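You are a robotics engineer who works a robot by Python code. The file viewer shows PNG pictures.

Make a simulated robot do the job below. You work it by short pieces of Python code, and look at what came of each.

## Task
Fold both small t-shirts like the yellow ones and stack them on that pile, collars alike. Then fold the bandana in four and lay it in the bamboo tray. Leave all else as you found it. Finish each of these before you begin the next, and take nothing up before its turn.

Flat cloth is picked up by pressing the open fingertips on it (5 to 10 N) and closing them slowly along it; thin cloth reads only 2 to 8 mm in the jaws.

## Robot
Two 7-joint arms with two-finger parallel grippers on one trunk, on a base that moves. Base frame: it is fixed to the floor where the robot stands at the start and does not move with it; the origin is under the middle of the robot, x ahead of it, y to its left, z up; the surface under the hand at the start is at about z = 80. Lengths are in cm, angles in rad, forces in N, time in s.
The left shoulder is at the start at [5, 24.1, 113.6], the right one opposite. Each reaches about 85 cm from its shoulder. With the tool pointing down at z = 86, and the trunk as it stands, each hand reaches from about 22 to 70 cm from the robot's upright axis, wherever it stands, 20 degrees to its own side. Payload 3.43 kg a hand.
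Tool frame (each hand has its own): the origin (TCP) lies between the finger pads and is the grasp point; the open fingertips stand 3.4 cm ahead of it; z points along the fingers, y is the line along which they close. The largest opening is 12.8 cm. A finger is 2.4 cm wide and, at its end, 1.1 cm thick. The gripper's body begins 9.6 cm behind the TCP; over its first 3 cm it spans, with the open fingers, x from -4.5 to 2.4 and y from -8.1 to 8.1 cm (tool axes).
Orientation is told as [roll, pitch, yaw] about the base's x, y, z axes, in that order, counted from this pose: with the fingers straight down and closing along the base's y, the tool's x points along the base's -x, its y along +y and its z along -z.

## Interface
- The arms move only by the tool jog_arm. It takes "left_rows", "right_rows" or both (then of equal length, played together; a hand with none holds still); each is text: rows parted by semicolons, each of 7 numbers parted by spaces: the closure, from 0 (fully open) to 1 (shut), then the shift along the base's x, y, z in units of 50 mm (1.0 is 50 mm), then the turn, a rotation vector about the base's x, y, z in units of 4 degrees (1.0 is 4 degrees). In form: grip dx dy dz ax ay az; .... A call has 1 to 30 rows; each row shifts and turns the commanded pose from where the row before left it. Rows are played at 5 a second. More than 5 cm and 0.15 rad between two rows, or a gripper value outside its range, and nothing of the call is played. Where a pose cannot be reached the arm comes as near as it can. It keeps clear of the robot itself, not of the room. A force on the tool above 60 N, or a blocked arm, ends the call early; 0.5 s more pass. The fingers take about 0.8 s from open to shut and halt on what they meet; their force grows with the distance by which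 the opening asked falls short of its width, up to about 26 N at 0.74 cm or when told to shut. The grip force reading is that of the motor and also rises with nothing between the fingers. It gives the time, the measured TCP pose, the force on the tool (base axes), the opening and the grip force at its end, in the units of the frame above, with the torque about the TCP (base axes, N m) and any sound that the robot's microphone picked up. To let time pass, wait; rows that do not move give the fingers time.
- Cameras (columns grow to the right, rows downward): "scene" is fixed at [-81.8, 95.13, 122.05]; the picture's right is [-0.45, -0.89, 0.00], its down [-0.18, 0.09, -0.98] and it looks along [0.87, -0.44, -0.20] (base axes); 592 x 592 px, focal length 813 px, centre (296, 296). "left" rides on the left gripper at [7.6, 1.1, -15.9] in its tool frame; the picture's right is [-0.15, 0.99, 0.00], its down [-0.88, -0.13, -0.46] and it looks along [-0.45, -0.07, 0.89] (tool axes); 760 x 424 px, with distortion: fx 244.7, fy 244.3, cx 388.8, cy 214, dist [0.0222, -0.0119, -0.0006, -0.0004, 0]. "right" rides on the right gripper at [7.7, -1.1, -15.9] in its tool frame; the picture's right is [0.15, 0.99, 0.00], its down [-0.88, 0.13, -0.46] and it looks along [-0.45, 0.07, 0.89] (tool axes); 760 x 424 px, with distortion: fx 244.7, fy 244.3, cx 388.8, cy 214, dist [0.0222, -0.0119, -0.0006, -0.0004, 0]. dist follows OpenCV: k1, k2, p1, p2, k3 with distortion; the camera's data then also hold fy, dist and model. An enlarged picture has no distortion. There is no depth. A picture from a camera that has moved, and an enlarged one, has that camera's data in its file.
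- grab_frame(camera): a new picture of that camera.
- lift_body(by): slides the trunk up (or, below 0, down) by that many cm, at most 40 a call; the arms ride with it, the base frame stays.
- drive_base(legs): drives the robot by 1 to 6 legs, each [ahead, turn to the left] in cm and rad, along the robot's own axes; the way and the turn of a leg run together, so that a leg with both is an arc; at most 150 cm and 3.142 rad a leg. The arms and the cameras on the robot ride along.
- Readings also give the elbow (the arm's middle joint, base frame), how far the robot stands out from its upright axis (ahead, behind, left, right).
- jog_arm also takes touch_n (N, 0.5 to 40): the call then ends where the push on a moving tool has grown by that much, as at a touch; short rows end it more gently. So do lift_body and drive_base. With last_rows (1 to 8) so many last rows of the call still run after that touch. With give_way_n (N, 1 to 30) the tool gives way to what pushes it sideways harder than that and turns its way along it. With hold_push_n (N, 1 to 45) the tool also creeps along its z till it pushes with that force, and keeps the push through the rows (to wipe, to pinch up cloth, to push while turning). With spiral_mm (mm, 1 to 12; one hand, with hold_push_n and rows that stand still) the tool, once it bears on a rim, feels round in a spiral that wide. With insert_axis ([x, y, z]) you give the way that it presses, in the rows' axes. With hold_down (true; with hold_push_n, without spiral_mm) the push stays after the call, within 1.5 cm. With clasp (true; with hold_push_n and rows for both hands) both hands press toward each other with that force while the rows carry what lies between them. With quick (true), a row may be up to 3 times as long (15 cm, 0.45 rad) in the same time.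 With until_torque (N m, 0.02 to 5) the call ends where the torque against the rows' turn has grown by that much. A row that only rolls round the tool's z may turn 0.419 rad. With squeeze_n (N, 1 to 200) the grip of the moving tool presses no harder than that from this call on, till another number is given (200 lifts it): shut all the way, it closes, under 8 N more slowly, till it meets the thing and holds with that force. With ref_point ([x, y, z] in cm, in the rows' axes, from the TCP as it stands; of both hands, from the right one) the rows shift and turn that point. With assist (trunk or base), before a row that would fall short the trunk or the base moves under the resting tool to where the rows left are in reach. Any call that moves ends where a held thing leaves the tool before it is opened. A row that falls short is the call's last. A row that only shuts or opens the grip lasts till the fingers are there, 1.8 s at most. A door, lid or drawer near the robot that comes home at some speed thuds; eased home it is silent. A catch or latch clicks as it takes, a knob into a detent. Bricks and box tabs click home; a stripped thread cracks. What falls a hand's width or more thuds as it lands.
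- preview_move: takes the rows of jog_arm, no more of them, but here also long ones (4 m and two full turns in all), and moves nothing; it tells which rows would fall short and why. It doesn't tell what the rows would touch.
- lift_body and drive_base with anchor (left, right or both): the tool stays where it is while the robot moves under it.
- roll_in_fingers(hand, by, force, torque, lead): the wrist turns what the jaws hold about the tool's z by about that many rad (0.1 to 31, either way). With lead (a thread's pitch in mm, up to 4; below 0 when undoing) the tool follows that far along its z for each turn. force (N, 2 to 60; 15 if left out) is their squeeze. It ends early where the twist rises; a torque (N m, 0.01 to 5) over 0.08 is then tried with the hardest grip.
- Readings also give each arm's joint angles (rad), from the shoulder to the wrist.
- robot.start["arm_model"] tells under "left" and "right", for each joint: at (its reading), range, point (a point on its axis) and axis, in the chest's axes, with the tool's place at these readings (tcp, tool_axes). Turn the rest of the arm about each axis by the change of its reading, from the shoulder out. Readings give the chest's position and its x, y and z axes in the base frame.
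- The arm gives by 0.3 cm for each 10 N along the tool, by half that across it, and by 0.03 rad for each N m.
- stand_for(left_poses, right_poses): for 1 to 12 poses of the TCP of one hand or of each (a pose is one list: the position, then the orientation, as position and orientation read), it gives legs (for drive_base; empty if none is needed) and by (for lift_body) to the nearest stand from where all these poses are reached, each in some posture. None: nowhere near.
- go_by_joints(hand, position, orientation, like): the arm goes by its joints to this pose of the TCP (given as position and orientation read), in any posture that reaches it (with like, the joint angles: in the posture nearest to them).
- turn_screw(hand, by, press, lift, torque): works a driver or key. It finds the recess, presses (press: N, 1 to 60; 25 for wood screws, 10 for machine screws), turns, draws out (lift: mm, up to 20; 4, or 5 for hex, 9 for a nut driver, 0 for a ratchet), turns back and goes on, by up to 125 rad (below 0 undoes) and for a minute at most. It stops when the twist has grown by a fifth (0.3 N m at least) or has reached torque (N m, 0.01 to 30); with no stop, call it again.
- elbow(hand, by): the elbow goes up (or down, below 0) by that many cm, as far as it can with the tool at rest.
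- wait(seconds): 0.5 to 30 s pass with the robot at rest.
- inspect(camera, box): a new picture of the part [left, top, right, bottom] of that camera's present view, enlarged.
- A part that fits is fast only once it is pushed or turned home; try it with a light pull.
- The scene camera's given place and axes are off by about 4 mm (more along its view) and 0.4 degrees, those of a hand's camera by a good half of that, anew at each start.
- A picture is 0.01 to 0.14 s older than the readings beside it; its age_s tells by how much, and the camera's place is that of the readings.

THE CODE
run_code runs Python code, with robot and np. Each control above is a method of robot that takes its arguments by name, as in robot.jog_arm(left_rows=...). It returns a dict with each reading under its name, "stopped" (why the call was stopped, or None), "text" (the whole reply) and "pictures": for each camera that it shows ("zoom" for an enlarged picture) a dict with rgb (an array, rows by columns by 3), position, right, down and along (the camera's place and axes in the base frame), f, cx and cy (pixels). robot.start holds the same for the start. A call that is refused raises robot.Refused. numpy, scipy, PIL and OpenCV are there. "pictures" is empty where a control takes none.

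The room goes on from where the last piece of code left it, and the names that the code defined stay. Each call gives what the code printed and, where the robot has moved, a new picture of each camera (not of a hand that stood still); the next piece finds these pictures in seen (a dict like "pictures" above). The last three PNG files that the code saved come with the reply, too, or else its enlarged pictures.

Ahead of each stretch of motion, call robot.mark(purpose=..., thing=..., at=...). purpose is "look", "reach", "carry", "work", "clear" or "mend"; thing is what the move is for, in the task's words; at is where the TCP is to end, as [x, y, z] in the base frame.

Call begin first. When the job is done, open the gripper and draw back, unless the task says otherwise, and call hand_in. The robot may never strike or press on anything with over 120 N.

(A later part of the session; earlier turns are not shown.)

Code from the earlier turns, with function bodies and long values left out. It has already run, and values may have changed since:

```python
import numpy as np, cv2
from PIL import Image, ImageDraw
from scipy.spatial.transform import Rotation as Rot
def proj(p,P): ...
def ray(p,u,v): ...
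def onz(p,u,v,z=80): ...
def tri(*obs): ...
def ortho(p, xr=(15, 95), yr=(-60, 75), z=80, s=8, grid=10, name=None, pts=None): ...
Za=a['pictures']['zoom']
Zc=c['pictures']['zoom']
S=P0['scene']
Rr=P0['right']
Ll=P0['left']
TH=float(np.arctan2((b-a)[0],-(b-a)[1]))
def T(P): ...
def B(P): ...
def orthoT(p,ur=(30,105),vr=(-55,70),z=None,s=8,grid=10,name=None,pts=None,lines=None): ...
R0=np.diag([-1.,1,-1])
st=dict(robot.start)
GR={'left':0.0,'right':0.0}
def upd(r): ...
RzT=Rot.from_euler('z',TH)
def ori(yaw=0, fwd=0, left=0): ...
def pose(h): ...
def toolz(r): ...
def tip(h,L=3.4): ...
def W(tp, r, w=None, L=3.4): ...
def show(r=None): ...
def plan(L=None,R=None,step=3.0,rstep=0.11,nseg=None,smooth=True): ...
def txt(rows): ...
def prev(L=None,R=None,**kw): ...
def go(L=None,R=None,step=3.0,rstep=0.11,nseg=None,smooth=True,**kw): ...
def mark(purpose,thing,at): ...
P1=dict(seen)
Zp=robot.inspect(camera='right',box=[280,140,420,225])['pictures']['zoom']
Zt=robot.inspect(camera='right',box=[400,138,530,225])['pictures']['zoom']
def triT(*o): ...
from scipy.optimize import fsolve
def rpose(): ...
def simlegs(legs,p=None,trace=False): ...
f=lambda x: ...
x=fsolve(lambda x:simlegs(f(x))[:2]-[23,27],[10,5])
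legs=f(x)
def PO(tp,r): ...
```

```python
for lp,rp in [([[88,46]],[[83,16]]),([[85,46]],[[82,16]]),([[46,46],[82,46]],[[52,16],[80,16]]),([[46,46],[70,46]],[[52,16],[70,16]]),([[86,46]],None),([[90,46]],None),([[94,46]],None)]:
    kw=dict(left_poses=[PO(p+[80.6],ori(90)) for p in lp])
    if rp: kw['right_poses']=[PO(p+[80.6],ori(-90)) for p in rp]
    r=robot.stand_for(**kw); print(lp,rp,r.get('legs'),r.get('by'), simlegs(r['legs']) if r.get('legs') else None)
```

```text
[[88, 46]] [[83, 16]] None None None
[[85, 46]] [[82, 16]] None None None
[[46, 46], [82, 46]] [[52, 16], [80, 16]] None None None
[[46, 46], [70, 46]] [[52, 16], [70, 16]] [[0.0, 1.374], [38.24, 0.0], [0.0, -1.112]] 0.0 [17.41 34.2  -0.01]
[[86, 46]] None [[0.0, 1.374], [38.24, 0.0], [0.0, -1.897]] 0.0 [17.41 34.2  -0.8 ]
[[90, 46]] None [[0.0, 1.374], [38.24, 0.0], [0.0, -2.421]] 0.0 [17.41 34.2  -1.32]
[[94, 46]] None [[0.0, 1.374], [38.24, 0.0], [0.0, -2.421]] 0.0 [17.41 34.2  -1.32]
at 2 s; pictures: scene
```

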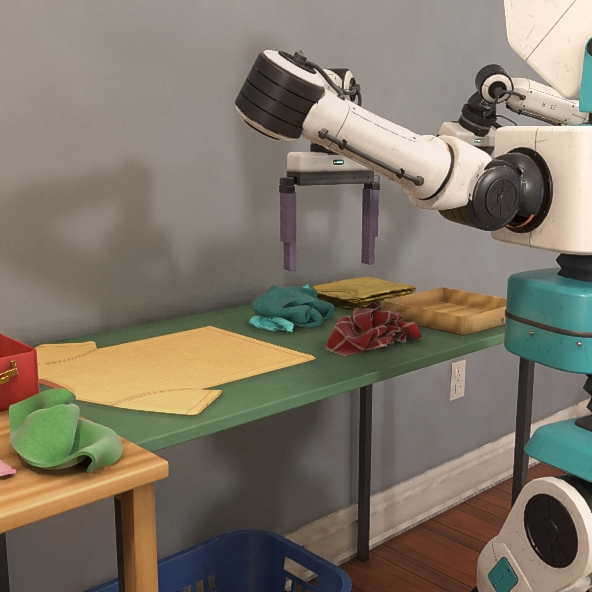

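```python
x=fsolve(lambda x:simlegs(f(x))[:2]-[22.5,28],[10,5]);legs=[[float(a),float(b)] for a,b in f(x)];print(legs)
legs=legs[:3]
mark('reach','flat small t-shirt',[74,6,106])
r=upd(robot.drive_base(legs=legs));show();print(st['stands out'])
```

```text
[[4.0, 1.45], [20.537641947002978, 0.0], [14.0, -1.1764063110115974], [0.2522872454804225, 0.0]]
left tip [ 51.84  60.02 100.47] z [ 0.  0. -1.] y [0.02 1.   0.  ] w 12.81 gf 0.1 F [ 0.18  0.26 -1.5 ] j [ 0.07  1.95  0.32  2.28 -1.04  1.6  -2.38]
right tip [ 78.26  19.63 106.  ] z [ 0.45  0.12 -0.88] y [-0.18  0.98  0.04] w 8.0 gf 0.1 F [ 0.26 -0.18  0.3 ] j [ 1.81  0.47 -1.36  1.65 -1.72  1.57 -2.16]
t 9.9 robot [22.49 27.34] -0.021 chest z 113.49 stopped None
[58.0, 28.0, 60.0, 43.0]
at 10 s; pictures: scene, right, left
```

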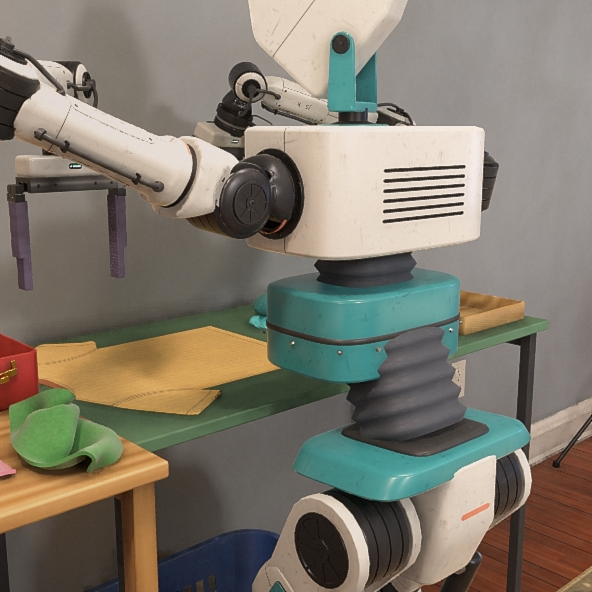

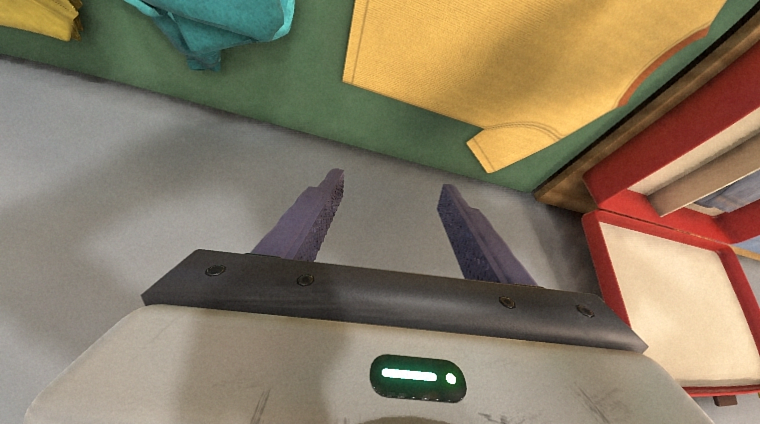

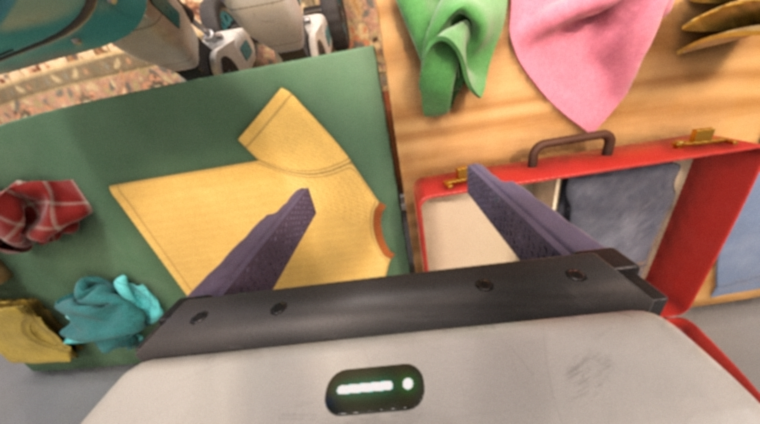

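```python
P2=dict(seen)
orthoT(P2['left'],ur=(30,100),vr=(-25,85),z=80.8,s=9,grid=5,name='ol.png')
orthoT(P2['right'],ur=(60,105),vr=(-25,85),z=80.8,s=9,grid=5,name='or.png')
print('case corner',triT((P2['left'],418,181),(Ll,676,166)))
print('case far corner',triT((P2['right'],584,177),(P1['right'],712,224)))
print('lid',triT((P2['right'],584,218),(P1['right'],719,259)))
for z in (100,110,120):print(T(onz(P2['right'],650,390,z)))
print(triT((P2['left'],110,186),(P1['right'],638,66)),triT((P2['left'],284,87),(S,199,413)))
```

```text
case corner (array([58.39, 63.73, 81.89]), [0.27, 0.27])
case far corner (array([86.75, 65.5 , 82.09]), [0.26, 0.26])
lid (array([89.74, 64.33, 90.95]), [0.32, 0.32])
[1422.98 2280.12  100.  ]
[ 726.99 1120.92  110.  ]
[ 31.   -38.28 120.  ]
(array([51.05, 13.14, 80.95]), [0.04, 0.04]) (array([41.58, 46.68, 80.74]), [0.15, 0.15])
at 10 s; pictures: ol.png, or.png
```

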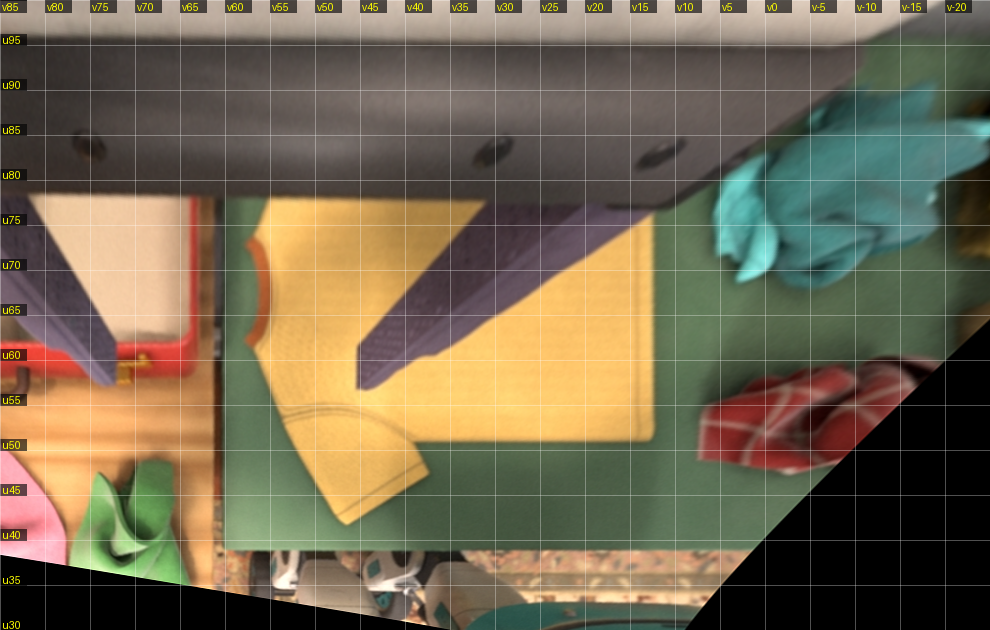

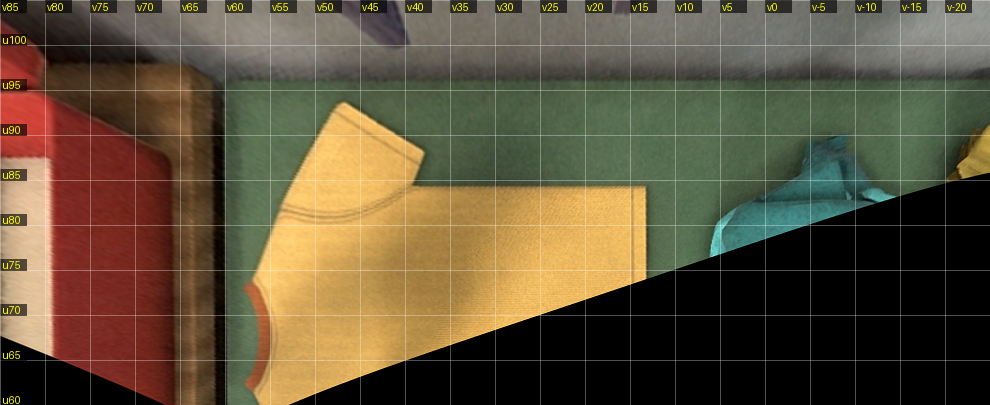

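```python
oL=ori(90);oR=ori(-90)
L=[([48,51,94],ori(55),7),([45,46,82.5],oL,4.0)]
R=[([60,17,95],ori(-50,10),5),([53.0,16,82.5],oR,3.4)]
prev(L,R)
```

```text
preview 17 rows: left hand would fall short: row 9, 10, 11, 12, 13, 14, 15, 16, 17 (row 9: joint 4 at its end (1 is at the shoulder); short by 0.6 cm and 0.035 rad; the last pose is in reach with the trunk moved by -20.0 cm; with assist the robot looks for a place from which the rows are in reach)
at 10 s; pictures: scene
```

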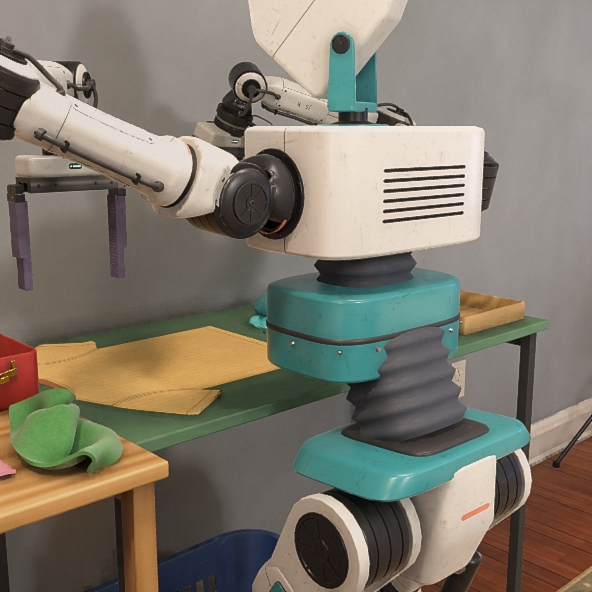

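```python
def cam_in_robot(p,xyh):
    x,y,h=xyh;Q=Rot.from_euler('z',-h);q=dict(p)
    q['position']=Q.apply(np.asarray(p['position'])-[x,y,0])
    for k in('right','down','along'):q[k]=Q.apply(p[k])
    return q
Sa=cam_in_robot(S,robot.start['robot x, y, heading']);Sb=cam_in_robot(S,st['robot x, y, heading'])
print('pelvis tip',tri((Sa,524.5,448.5),(Sb,294,471)))
print('hip hub',tri((Sa,548.5,530),(Sb,321,551)))
print('waist screw',tri((Sa,531.5,332),(Sb,283,350)))
for P in [(0,10,72),(0,10,75),(-8,0,75),(10,10,72),(10,10,70),(12,14,88),(0,14,88)]:print(P,proj(Sb,P))
z=robot.inspect(camera='scene',box=[200,260,560,592])
```

```text
pelvis tip (array([-4.91, 22.04, 80.3 ]), [0.34, 0.34])
hip hub (array([-7.17, 19.25, 69.13]), [0.14, 0.14])
waist screw (array([-16.92,  33.92, 100.46]), [0.07, 0.07])
(0, 10, 72) [332.74 490.3 ]
(0, 10, 75) [332.94 470.42]
(-8, 0, 75) [423.13 468.36]
(10, 10, 72) [286.17 468.71]
(10, 10, 70) [286.2  481.13]
(12, 14, 88) [256.03 368.61]
(0, 14, 88) [312.49 387.87]
at 10 s; pictures: 029_zoom.png
```

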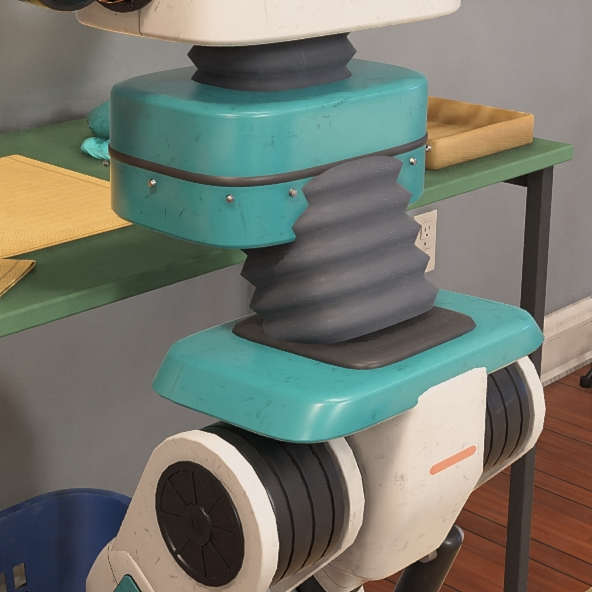

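```python
print('wall foot',T(onz(S,420,519,0)),T(onz(S,500,484,0)),T(onz(P1['right'],100,64,0)))
print('outlet',triT((S,458,380),(P1['right'],193,129)))
mark('reach','flat small t-shirt',[81,20,106])
r=upd(robot.drive_base(legs=[[3.0,0.02]]));show()
L=[([72,50,95],ori(60),6),([87.5,46.5,83],oL,4.0)]
R=[([81,18,94],ori(-50,8),5),([82.4,16,83],oR,3.4)]
prev(L,R)
```

```text
wall foot [ 96.43 -78.49   0.  ] [  93.72 -119.67    0.  ] [  97.81 -157.71   -0.  ]
outlet (array([ 96.58, -94.49,  43.06]), [0.97, 0.97])
left tip [ 52.7   60.22 100.46] z [ 0.  0. -1.] y [0.01 1.   0.  ] w 12.81 gf 0.0 F [-0.16  0.15 -1.5 ] j [ 0.07  1.95  0.32  2.28 -1.04  1.6  -2.38]
right tip [ 79.44  20.03 105.99] z [ 0.45  0.12 -0.88] y [-0.19  0.98  0.04] w 8.0 gf 0.0 F [ 1.09 -1.25 -0.9 ] j [ 1.81  0.47 -1.36  1.65 -1.72  1.57 -2.16]
t 12.2 robot [23.4  27.22] -0.014 chest z 113.49 stopped stopped in leg 1: the robot was blocked (the scanner: something stands in the base's way); the commanded pose is now the measured one
preview 18 rows: left hand would fall short: row 14, 15, 16, 17, 18 (row 14: joint 1, 2 at its end (1 is at the shoulder); short by 0.9 cm and 0.017 rad; another posture of the arm reaches the last pose; with assist the robot looks for a place from which the rows are in reach)
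at 12 s; pictures: scene, right, left
```

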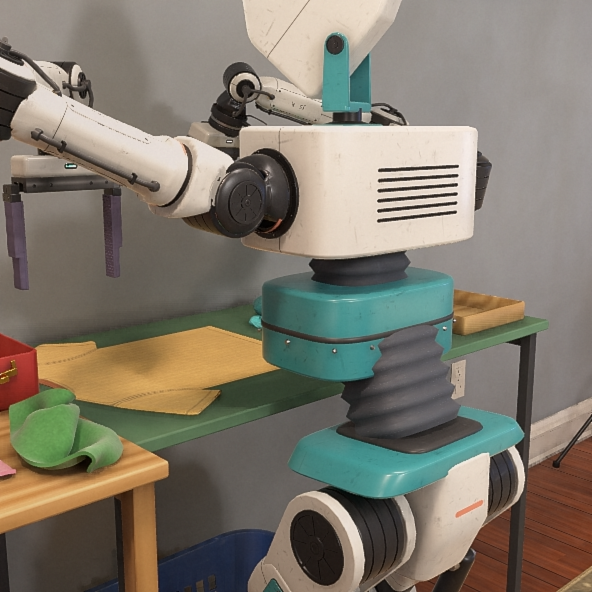

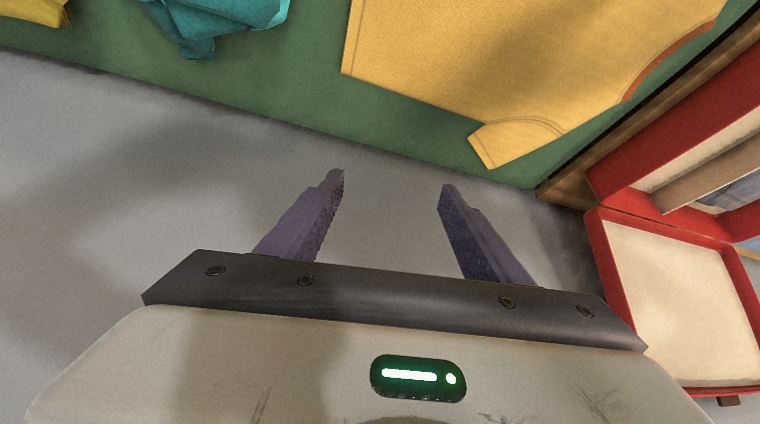

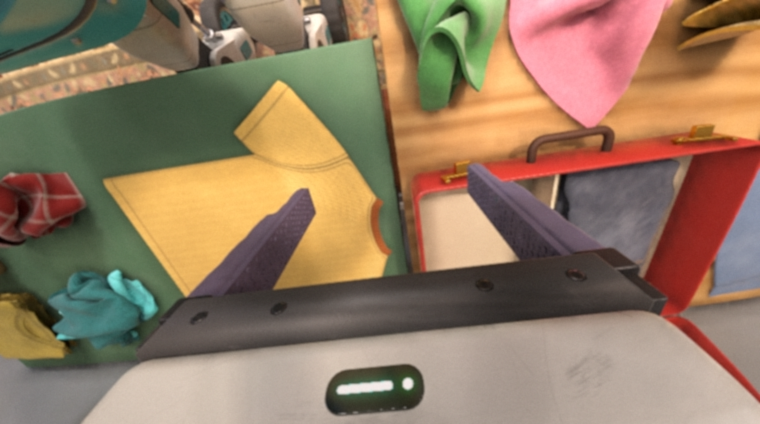

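```python
from scipy.optimize import least_squares
AM=robot.start['arm_model']
def fk(h,q):
    m=AM[h];Rm=np.eye(3);t=np.zeros(3);pts=[]
    for i in range(7):
        a=np.array(m['axis'][i]);a=a/np.linalg.norm(a);p=np.array(m['point'][i]);pts.append(Rm@p+t)
        Q=Rot.from_rotvec(a*(q[i]-m['at'][i])).as_matrix()
        t=Rm@(p-Q@p)+t;Rm=Rm@Q
    return Rm@np.array(m['tcp'])+t, Rm@np.array(m['tool_axes']).T, np.array(pts)
def ik(h,tp,r,q0=None,rp=None,cz=None,wq=0.02,elb=None):
    rp=rpose() if rp is None else rp; cz=st['chest position'][2] if cz is None else cz
    Q=Rot.from_euler('z',-rp[2]); c=Q.apply(np.array(tp,float)-3.4*toolz(r)-[rp[0],rp[1],cz]); Rt=(Q*r).as_matrix()@R0
    lo,hi=np.array(AM[h]['range']).T; q0=np.array(st[h+'_joint angles'] if q0 is None else q0,float)
    def res(q):
        p,M,pts=fk(h,q); e=[*(p-c),*(20*Rot.from_matrix(M@Rt.T).as_rotvec()),*(wq*(q-q0))]
        if elb is not None:e.append(0.02*(pts[3][2]+cz-elb))
        return e
    s=least_squares(res,np.clip(q0,lo+.03,hi-.03),bounds=(lo+.02,hi-.02));e=np.array(res(s.x))
    el=Q.inv().apply(fk(h,s.x)[2][3])+[rp[0],rp[1],cz]
    return s.x,round(float(np.linalg.norm(e[:6])),2),el
print(fk('right',st['right_joint angles'])[0])
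for u in (70,80,85,86,87,88):
    print(u,ik('left',[u,46.5,80.6],oL,q0=[1.4,0.4,1.2,1.0,1.5,1.5,-1.5]),ik('left',[u,46.5,80.6],oL,q0=[1.2,0.4,.5,1.0,-1.5,1.5,-1.5]))
print(ik('right',[82.4,16,80.6],oR))
```

```text
[54.49 -7.08 -4.45]
70 (array([ 2.02, -0.38,  2.55,  1.52,  1.05,  1.11, -2.31]), 6.11, array([ 55.56,  40.4 , 124.78])) (array([ 0.84,  0.55, -0.75,  1.76, -2.15,  1.99, -0.73]), 0.0, array([50.08, 66.09, 96.48]))
80 (array([ 1.91, -0.38,  2.55,  1.12,  0.85,  1.1 , -1.93]), 1.72, array([ 56.69,  40.38, 121.54])) (array([ 0.96,  0.29, -0.61,  1.25, -2.43,  1.96, -1.08]), 0.0, array([54.41, 58.82, 97.72]))
85 (array([ 1.15, -0.38,  0.74,  0.89,  2.3 ,  1.77, -1.82]), 0.0, array([ 55.9 ,  40.61, 102.84])) (array([ 1.11,  0.19, -0.62,  0.89, -2.49,  1.83, -1.22]), 0.0, array([ 57.02,  55.57, 101.38]))
86 (array([ 1.22, -0.38,  0.89,  0.8 ,  2.19,  1.71, -1.82]), 0.0, array([ 56.62,  40.78, 104.7 ])) (array([ 1.15,  0.16, -0.61,  0.8 , -2.5 ,  1.8 , -1.25]), 0.0, array([ 57.55,  54.72, 102.41]))
87 (array([ 1.34, -0.38,  1.16,  0.69,  1.96,  1.6 , -1.82]), 0.0, array([ 57.43,  41.03, 107.43])) (array([ 1.19,  0.13, -0.61,  0.69, -2.52,  1.76, -1.29]), 0.0, array([ 58.09,  53.74, 103.63]))
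88 (array([ 1.42, -0.34,  1.39,  0.56,  1.76,  1.52, -1.77]), 0.0, array([ 58.25,  42.49, 109.42])) (array([ 1.25,  0.09, -0.61,  0.56, -2.54,  1.71, -1.33]), 0.0, array([ 58.64,  52.54, 105.2 ]))
(array([ 1.41,  0.21, -1.46,  0.94, -1.74,  1.54, -0.86]), 0.0, array([ 58.36,  -2.02, 108.85]))
at 12 s; pictures: none, as the robot has not moved
```

```python
def toT(p,rp=None,cz=None):
    rp=rpose() if rp is None else rp; cz=st['chest position'][2] if cz is None else cz
    return Rot.from_euler('z',rp[2]).apply(p)+[rp[0],rp[1],cz]
def jpath(h,q1,n=8):
    q0=np.array(st[h+'_joint angles'])
    for s in np.linspace(0,1,n+1):
        p,M,pts=fk(h,q0+(q1-q0)*s); print(round(s,2),'tip',toT(p+3.4*M[:,2]),'z',M[:,2],'elbow',toT(pts[3]))
q1,e,el=ik('left',[78,46,97],oL,q0=[1.3,0.5,-1.3,1.2,-1.7,1.6,-0.9]);print(q1,e,el)
jpath('left',q1)
```

```text
[ 1.59  0.53 -1.25  1.32 -1.64  1.9  -0.78] 0.0 [ 56.62  64.91 114.55]
0.0 tip [ 52.75  60.08 100.49] z [-0.  0. -1.] elbow [ 30.19  79.82 125.65]
0.12 tip [ 55.89  62.18 100.21] z [ 0.06 -0.14 -0.99] elbow [ 29.41  81.59 120.23]
0.25 tip [58.96 63.06 98.8 ] z [ 0.1  -0.26 -0.96] elbow [ 30.68  82.24 114.89]
0.38 tip [62.25 62.21 96.82] z [ 0.09 -0.36 -0.93] elbow [ 33.82  81.76 110.4 ]
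0.5 tip [65.72 59.67 94.96] z [ 0.06 -0.42 -0.91] elbow [ 38.37  80.17 107.41]
0.62 tip [69.13 55.94 93.79] z [ 0.   -0.41 -0.91] elbow [ 43.67  77.55 106.32]
0.75 tip [72.27 51.88 93.58] z [-0.04 -0.34 -0.94] elbow [ 48.95  74.03 107.3 ]
0.88 tip [75.16 48.36 94.54] z [-0.05 -0.2  -0.98] elbow [ 53.48  69.75 110.18]
1.0 tip [78. 46. 97.] z [-0. -0. -1.] elbow [ 56.62  64.91 114.55]
at 12 s; pictures: none, as the robot has not moved
```

```python
def gj(h,tp,r,like=None):
    P=PO(tp,r);kw={} if like is None else {'like':[float(a) for a in like]}
    return upd(robot.go_by_joints(hand=h,position=P[:3],orientation=P[3:],**kw))
q1,e,el=ik('left',[78,44,100],oL,q0=[1.4,0.5,-1.3,1.2,-1.7,1.6,-0.9]);print(q1,e,el)
mark('reach','flat small t-shirt, far sleeve',[78,44,100])
r=gj('left',[78,44,100],oL,q1);show()
L=[([85,46,91],oL,5),([87.3,46.5,83],oL,4.0)]
R=[([81.5,17,92],ori(-65,5),5),([82.6,16,83],oR,3.4)]
prev(L,R)
```

```text
[ 1.66  0.47 -1.26  1.26 -1.6   1.93 -0.75] 0.0 [ 57.27  63.14 116.61]
left tip [78.   44.01 99.96] z [ 0. -0. -1.] y [-1. -0.  0.] w 12.81 gf 0.1 F [-1.48 -0.09 -0.6 ] j [ 1.65  0.46 -1.26  1.26 -1.61  1.92 -0.75]
right tip [ 79.42  20.06 105.99] z [ 0.45  0.12 -0.88] y [-0.19  0.98  0.04] w 8.0 gf 0.0 F [ 0.02 -1.36 -0.7 ] j [ 1.8   0.47 -1.35  1.65 -1.73  1.57 -2.16]
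t 15.8 robot [23.4  27.22] -0.014 chest z 113.72 stopped None
preview 18 rows: every row is in reach
at 16 s; pictures: scene, left
```

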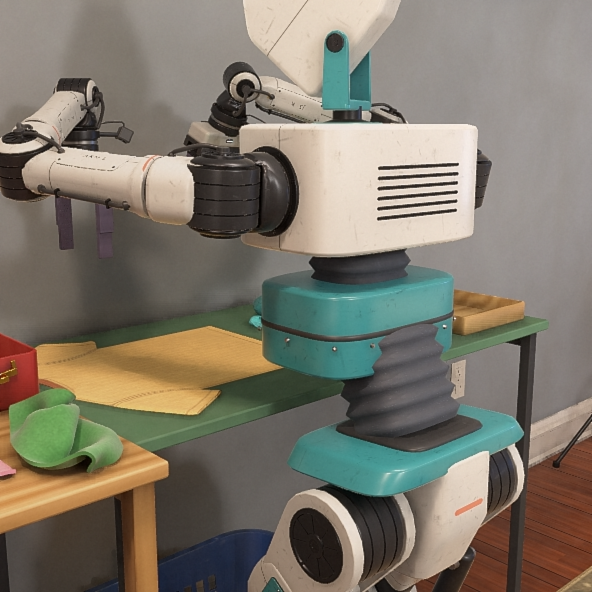

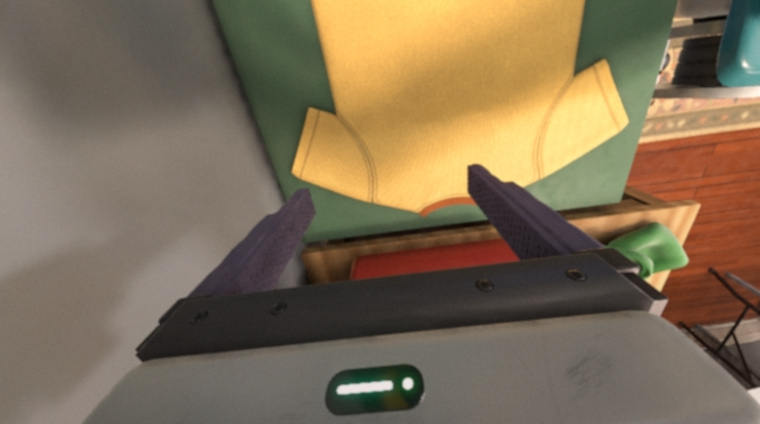

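```python
P3=dict(seen)
L=[([85,46,91],oL,5),([87.5,46.3,82.2],oL,4.0)]
R=[([81.5,17,92],ori(-65,5),5),([82.6,16,82.2],oR,3.4)]
mark('reach','flat small t-shirt, far sleeve and hem corner',[87.5,46.3,82.2])
r=go(L,R);show()
orthoT(r['pictures']['right'],ur=(72,96),vr=(4,28),z=80.8,s=20,grid=2,name='or.png')
```

```text
left tip [87.49 46.32 82.25] z [ 0.01  0.   -1.  ] y [-1.  0. -0.] w 3.91 gf 0.1 F [-1.07 -1.88 -0.1 ] j [ 1.48  0.25 -1.51  0.66 -1.66  1.52 -1.15]
right tip [82.6  15.94 82.15] z [ 0.  0. -1.] y [1. 0. 0.] w 3.4 gf 0.1 F [ 3.07 -4.85 -0.9 ] j [ 1.45  0.23 -1.48  0.96 -1.71  1.55 -0.85]
t 20.0 robot [23.4  27.22] -0.014 chest z 113.55 stopped None
Traceback (most recent call last):
  File "code18", line 7, in <module>
    orthoT(r['pictures']['right'],ur=(72,96),vr=(4,28),z=80.8,s=20,grid=2,name='or.png')
           ~~~~~~~~~~~~~^^^^^^^^^
KeyError: 'right'
at 20 s; pictures: scene, right, left
```

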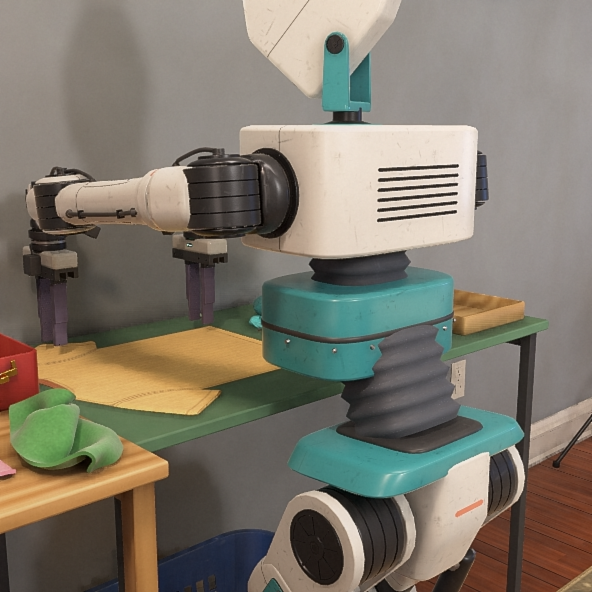

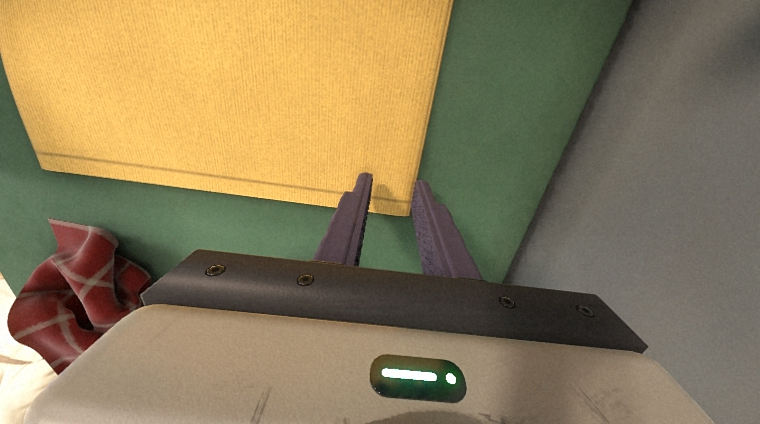

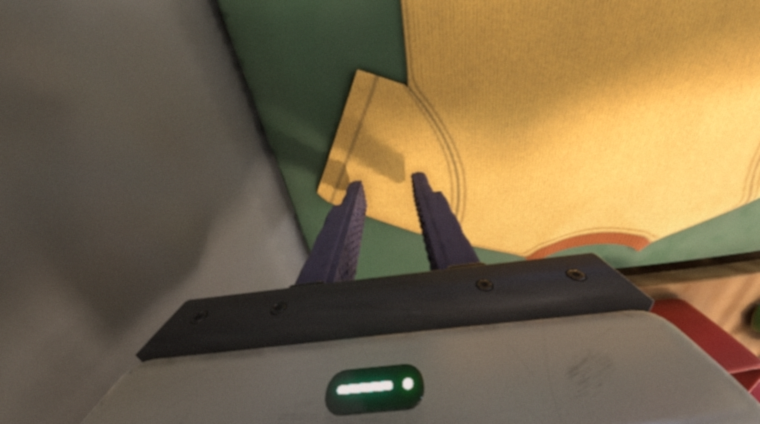

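```python
def rowsT(rs):
    # rows as (opening cm, du,dv,dz cm)
    return txt([[float(np.clip(1-w/12.8,0,1)),*(B(np.array([a,b,c],float))/5),0,0,0] for w,a,b,c in rs])
def wid(h): return 12.8*(1-GR[h])
def press(hs,F=7,n=7):
    r=upd(robot.jog_arm(**{h+'_rows':rowsT([(wid(h),0,0,0)]*n) for h in hs},hold_push_n=F))
    if r['stopped']:print('STOPPED',r['stopped'])
    return r
def pinch(sh,F=7,n=7,pre=0,tail=2):
    # sh: {hand:(du,dv)} shift of the hand while the fingers close
    kw={}
    for h,d in sh.items():
        w=wid(h); kw[h+'_rows']=rowsT([(w,0,0,0)]*pre+[(w*(1-(i+1)/n),d[0]/n,d[1]/n,0) for i in range(n)]+[(0,0,0,0)]*tail)
    r=upd(robot.jog_arm(**kw,**({'hold_push_n':F} if F else {})))
    for h in sh:GR[h]=1.0
    if r['stopped']:print('STOPPED',r['stopped'])
    return r
mark('reach','flat small t-shirt, far sleeve and hem corner',[86,46.3,80.6])
r=press(['left','right']);show();print(r['text'][:200])
```

```text
left tip [87.46 46.31 80.69] z [ 0.01  0.   -1.  ] y [-1.  0. -0.] w 3.91 gf 0.1 F [ 0.  -2.5  0.2] j [ 1.45  0.24 -1.52  0.64 -1.67  1.49 -1.16]
right tip [82.61 15.98 80.17] z [ 0.  0. -1.] y [1. 0. 0.] w 3.4 gf 0.3 F [ 2.08 -4.67  1.5 ] j [ 1.42  0.22 -1.49  0.94 -1.72  1.52 -0.87]
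t 21.9 robot [23.4  27.22] -0.014 chest z 113.55 stopped None
clock: 21.9
left_position: [71.07, 68.84, 84.09]
left_orientation: [-0.005, -0.004, 1.85]
left_ft_force: [0.7, -2.4, 0.2]
left_mean force: [0.48, -2.45, 0.61]
left_torque: [0.27, 0.04, 0.29]
left_widt
at 22 s; pictures: scene, right, left
```

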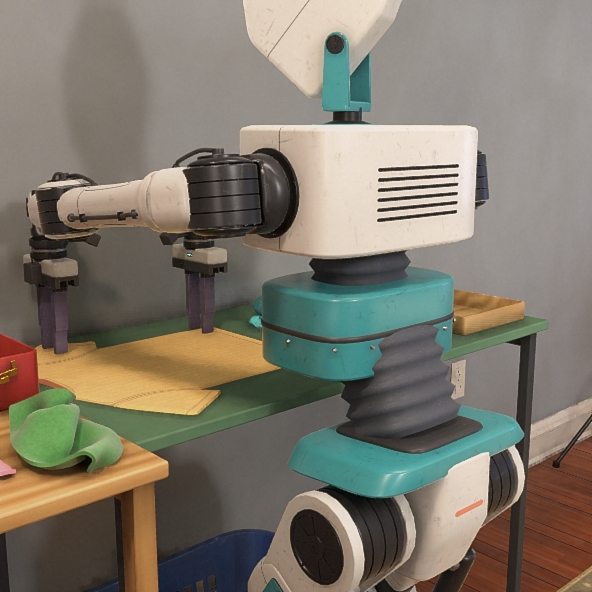

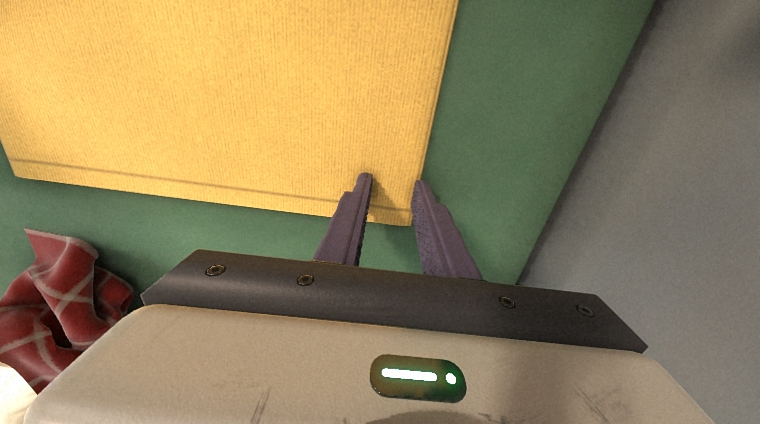

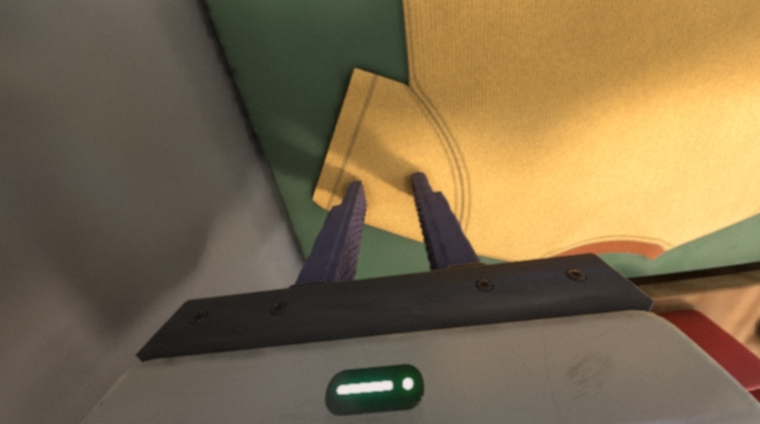

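```python
r=press(['left','right'],n=5);show()
if min(st['left_ft_force'][2],st['right_ft_force'][2])>4:
    r=pinch({'left':(-1.6,0),'right':(-1.3,0)});show()
    for h in('left','right'): Image.fromarray(robot.inspect(camera=h,box=[300,120,480,240])['pictures']['zoom']['rgb']).save(h+'_z.png')
```

```text
left tip [87.44 46.32 80.21] z [ 0.01  0.   -1.  ] y [-1.    0.   -0.01] w 3.91 gf 0.0 F [-0.37 -2.7   6.7 ] j [ 1.45  0.23 -1.52  0.63 -1.67  1.48 -1.17]
right tip [82.59 15.96 80.13] z [ 0.  0. -1.] y [1. 0. 0.] w 3.4 gf 0.1 F [ 3.23 -5.    7.3 ] j [ 1.41  0.22 -1.49  0.93 -1.72  1.51 -0.87]
t 23.1 robot [23.41 27.22] -0.014 chest z 113.56 stopped None
left tip [85.98 46.3  80.21] z [ 0.01 -0.   -1.  ] y [-1.    0.01 -0.01] w 0.36 gf 25.8 F [ 3.06 -3.08  7.5 ] j [ 1.44  0.32 -1.52  0.81 -1.67  1.48 -1.08]
right tip [81.41 16.04 80.14] z [ 0.01  0.01 -1.  ] y [1.   0.   0.01] w 0.53 gf 6.8 F [ 4.51 -4.54  7.2 ] j [ 1.41  0.27 -1.49  1.04 -1.73  1.51 -0.81]
t 25.1 robot [23.41 27.22] -0.014 chest z 113.55 stopped None
at 25 s; pictures: scene, right, left, left_z.png, right_z.png
```

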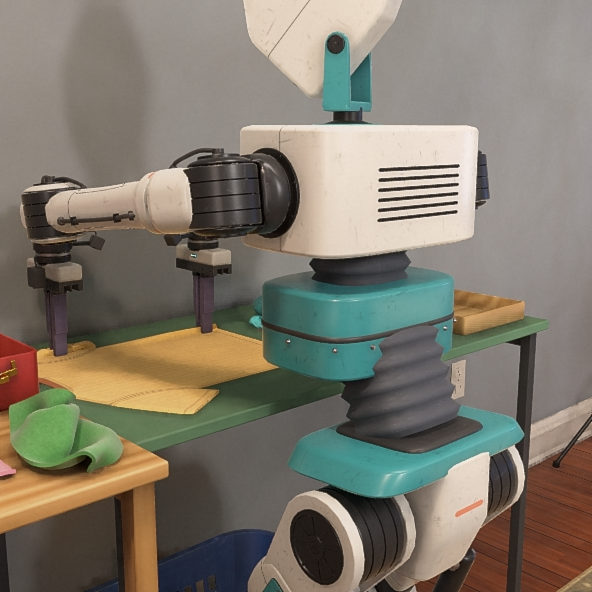

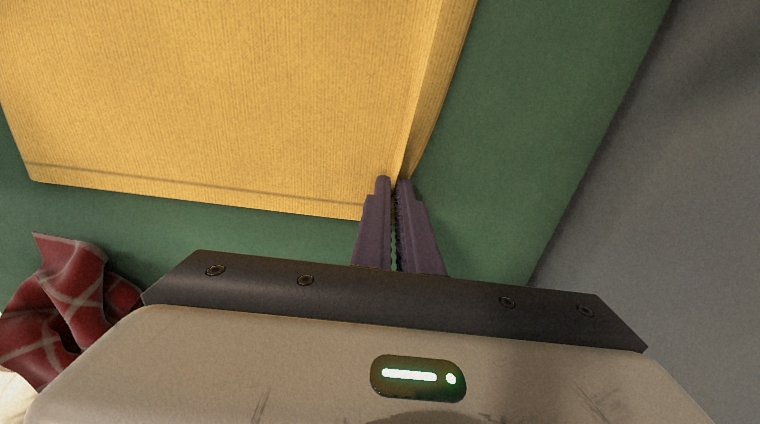

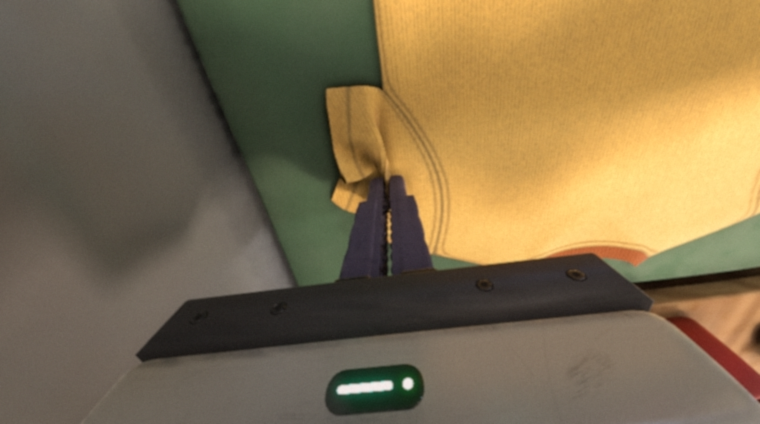

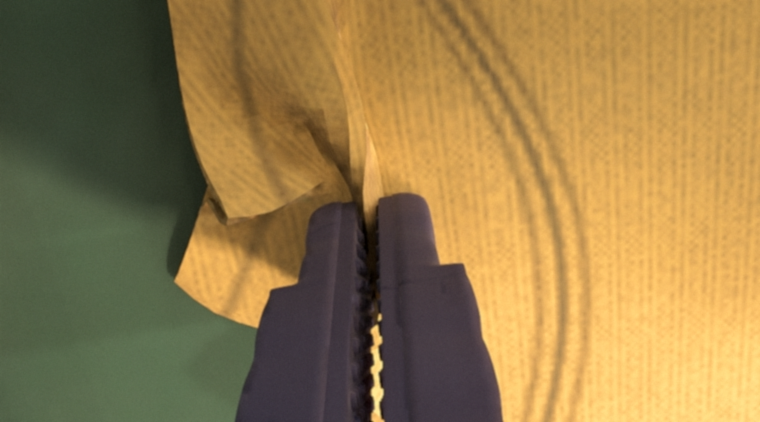

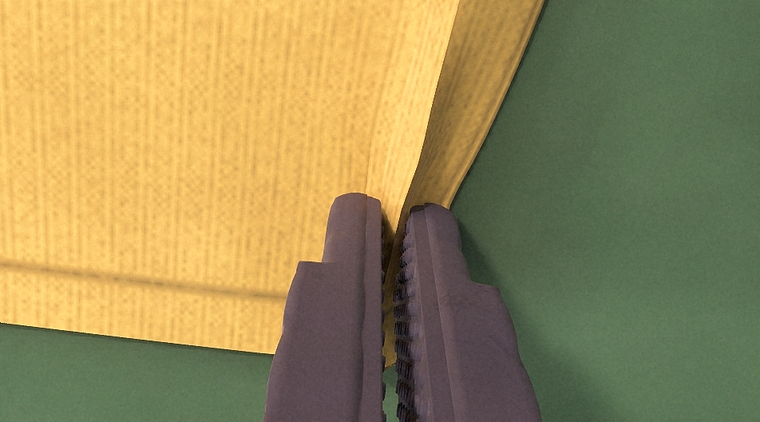

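```python
ZT=80.1
L=[([84.2,46.3,84.8],ori(90,5)),([77.5,46.3,87.6],ori(90,15)),([71.5,46.3,85.5],ori(90,25)),([68.4,46.3,82.2],ori(90,32))]
R=[([80.6,16,82.5],ori(-90,6)),([77.3,16,84.0],ori(-90,20)),([74.3,16,83.2],ori(-90,33)),([72.8,16,81.9],ori(-90,42))]
prev(L,R,step=2)
mark('work','flat small t-shirt, far side fold',L[-1][0])
r=go(L,R,step=2);show()
```

```text
preview 14 rows: every row is in reach
left tip [68.27 46.37 81.68] z [ 0.52 -0.   -0.85] y [-0.85 -0.   -0.52] w 0.36 gf 26.2 F [ 1.39 -3.11  0.9 ] j [ 1.31  0.96 -1.65  2.34 -2.43  1.4  -0.08]
right tip [72.73 15.92 81.43] z [ 0.66 -0.01 -0.75] y [ 0.75 -0.01  0.66] w 0.48 gf 5.2 F [ 2.19 -5.74 -1.8 ] j [ 1.3   0.62 -1.72  2.17 -2.66  1.49  0.1 ]
t 28.5 robot [23.4  27.22] -0.014 chest z 113.55 stopped None
at 29 s; pictures: scene, right, left
```

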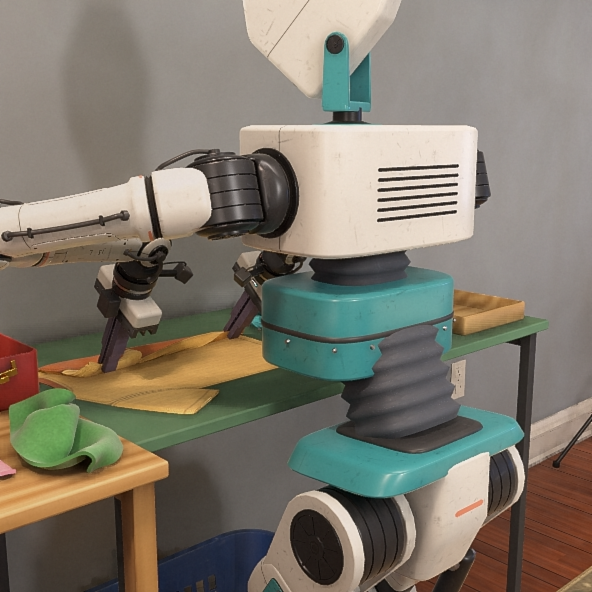

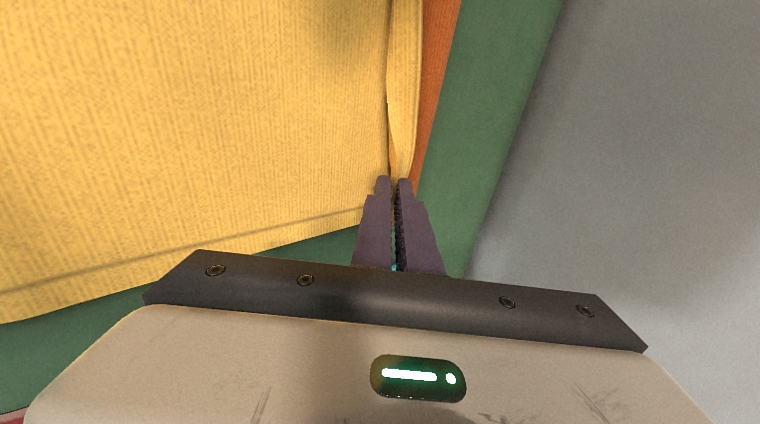

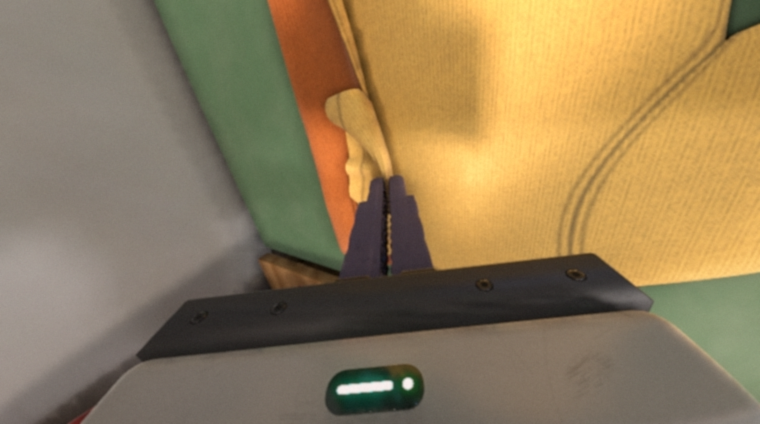

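```python
def grab(h): return robot.grab_frame(camera=h)['pictures'][h]
def side(ims,name):
    H=max(i.height for i in ims);I=Image.new('RGB',(sum(i.width for i in ims),H));x=0
    for i in ims:I.paste(i,(x,0));x+=i.width
    I.save(name)
a=orthoT(seen['left'],ur=(56,92),vr=(25,60),z=80.6,s=15,grid=5)
b=orthoT(seen['right'],ur=(56,92),vr=(5,35),z=80.6,s=15,grid=5)
side([a,b],'o.png')
Image.fromarray(robot.inspect(camera='scene',box=[30,240,270,430])['pictures']['zoom']['rgb']).save('s.png')
```

```text
at 32 s; pictures: o.png, s.png
```

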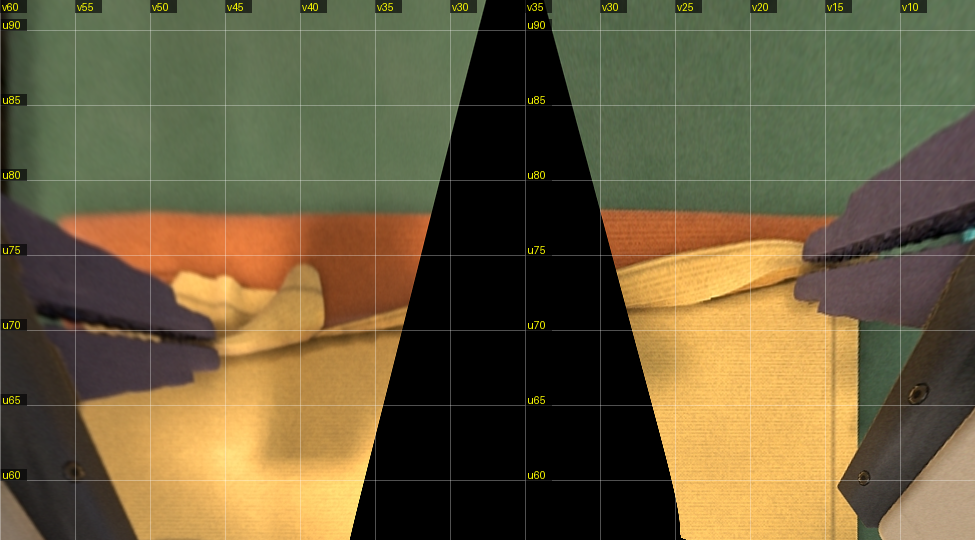

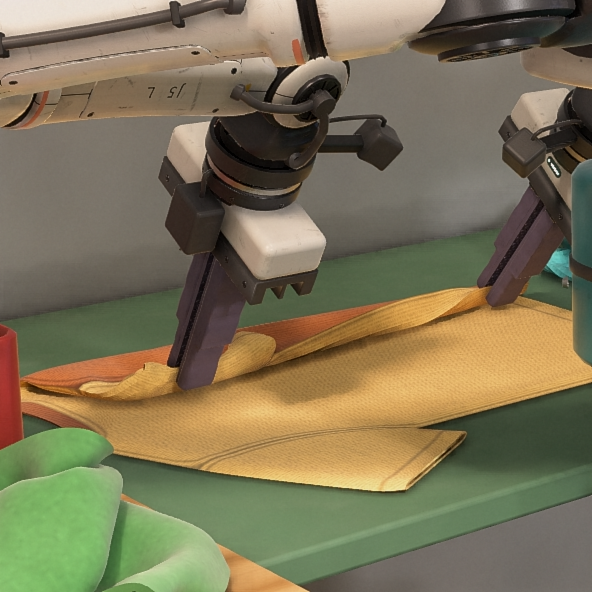

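```python
L=[([67.1,46.4,81.6],None,0),([66.2,46.4,82.3],None,2.6),([62,46.4,82.4],None,2.6),([60,46,90],ori(90,10),4),([61,44,97],ori(90,0),4)]
R=[([71.6,16,81.4],None,0),([70.8,16,82.2],None,2.4),([67.5,16,82.3],None,2.4),([64,16,90],ori(-90,15),3.4),([61,17,97],ori(-90,0),3.4)]
prev(L,R)
mark('clear','flat small t-shirt, far side fold',L[-1][0])
r=go(L,R,nseg=[2,4,3,0,0],rstep=0.13);show()
```

```text
preview 12 rows: left hand would fall short: row 4 (row 4: joint 4 at its end (1 is at the shoulder); short by 1.4 cm and 0.0 rad; another posture of the arm reaches the last pose; with assist the robot looks for a place from which the rows are in reach)
left tip [63.45 46.32 82.38] z [ 0.52  0.   -0.85] y [-0.85 -0.01 -0.52] w 2.56 gf 0.1 F [ 0.51 -3.27 -0.6 ] j [ 1.31  0.99 -1.69  2.51 -2.48  1.49  0.03]
right tip [67.46 16.03 82.34] z [ 0.66 -0.   -0.75] y [ 0.75 -0.    0.66] w 2.42 gf 0.1 F [ 4.79 -5.03 -1.4 ] j [ 1.29  0.62 -1.76  2.35 -2.69  1.64  0.2 ]
t 33.9 robot [23.4  27.22] -0.014 chest z 113.58 stopped None
at 34 s; pictures: scene, right, left
```

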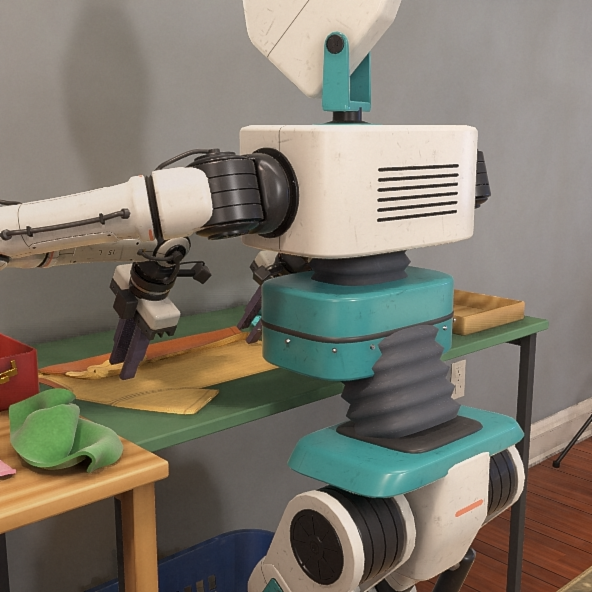

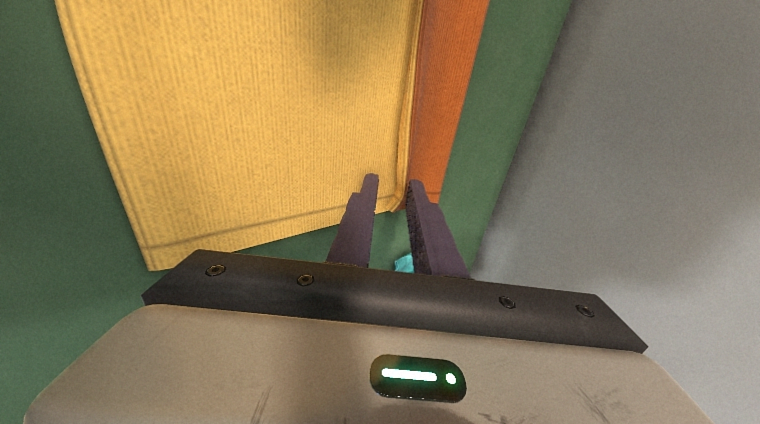

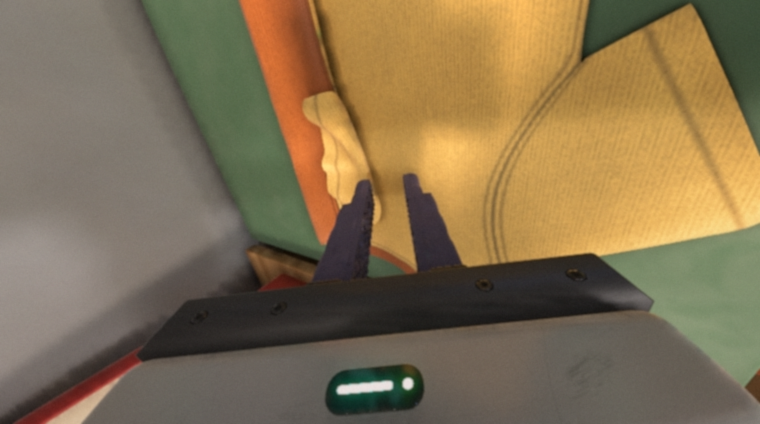

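```python
print(r['text'][-500:]);print(GR)
a=orthoT(seen['left'],ur=(56,86),vr=(28,60),z=80.6,s=16,grid=5)
b=orthoT(seen['right'],ur=(56,86),vr=(8,32),z=80.6,s=16,grid=5)
side([a,b],'o.png')
Image.fromarray(robot.inspect(camera='scene',box=[40,290,180,410])['pictures']['zoom']['rgb']).save('s.png')
Image.fromarray(robot.inspect(camera='left',box=[240,70,500,250])['pictures']['zoom']['rgb']).save('l.png')
```

```text
r_force: 0.1
right_joint angles: [1.286, 0.618, -1.756, 2.346, -2.691, 1.635, 0.195]
right_elbow: [54.9, 1.9, 105.8]
left joints allow a turn about the tool's z of: [3.491, -3.665]
right joints allow a turn about the tool's z of: [3.142, -4.014]
trunk travel left (down, up): [-30.6, 9.5]
robot x, y, heading: [14.88, 32.67, 0.269]
stands out: [46.0, 28.0, 55.0, 47.0]
chest position: [14.92, 32.74, 113.58]
chest axes: [[0.9632, 0.2687, 0.0], [-0.2687, 0.9632, 0.0], [0.0, 0.0, 1.0]]
stops so far: 1
{'left': 0.6875, 'right': 0.734375}
at 34 s; pictures: o.png, s.png, l.png
```

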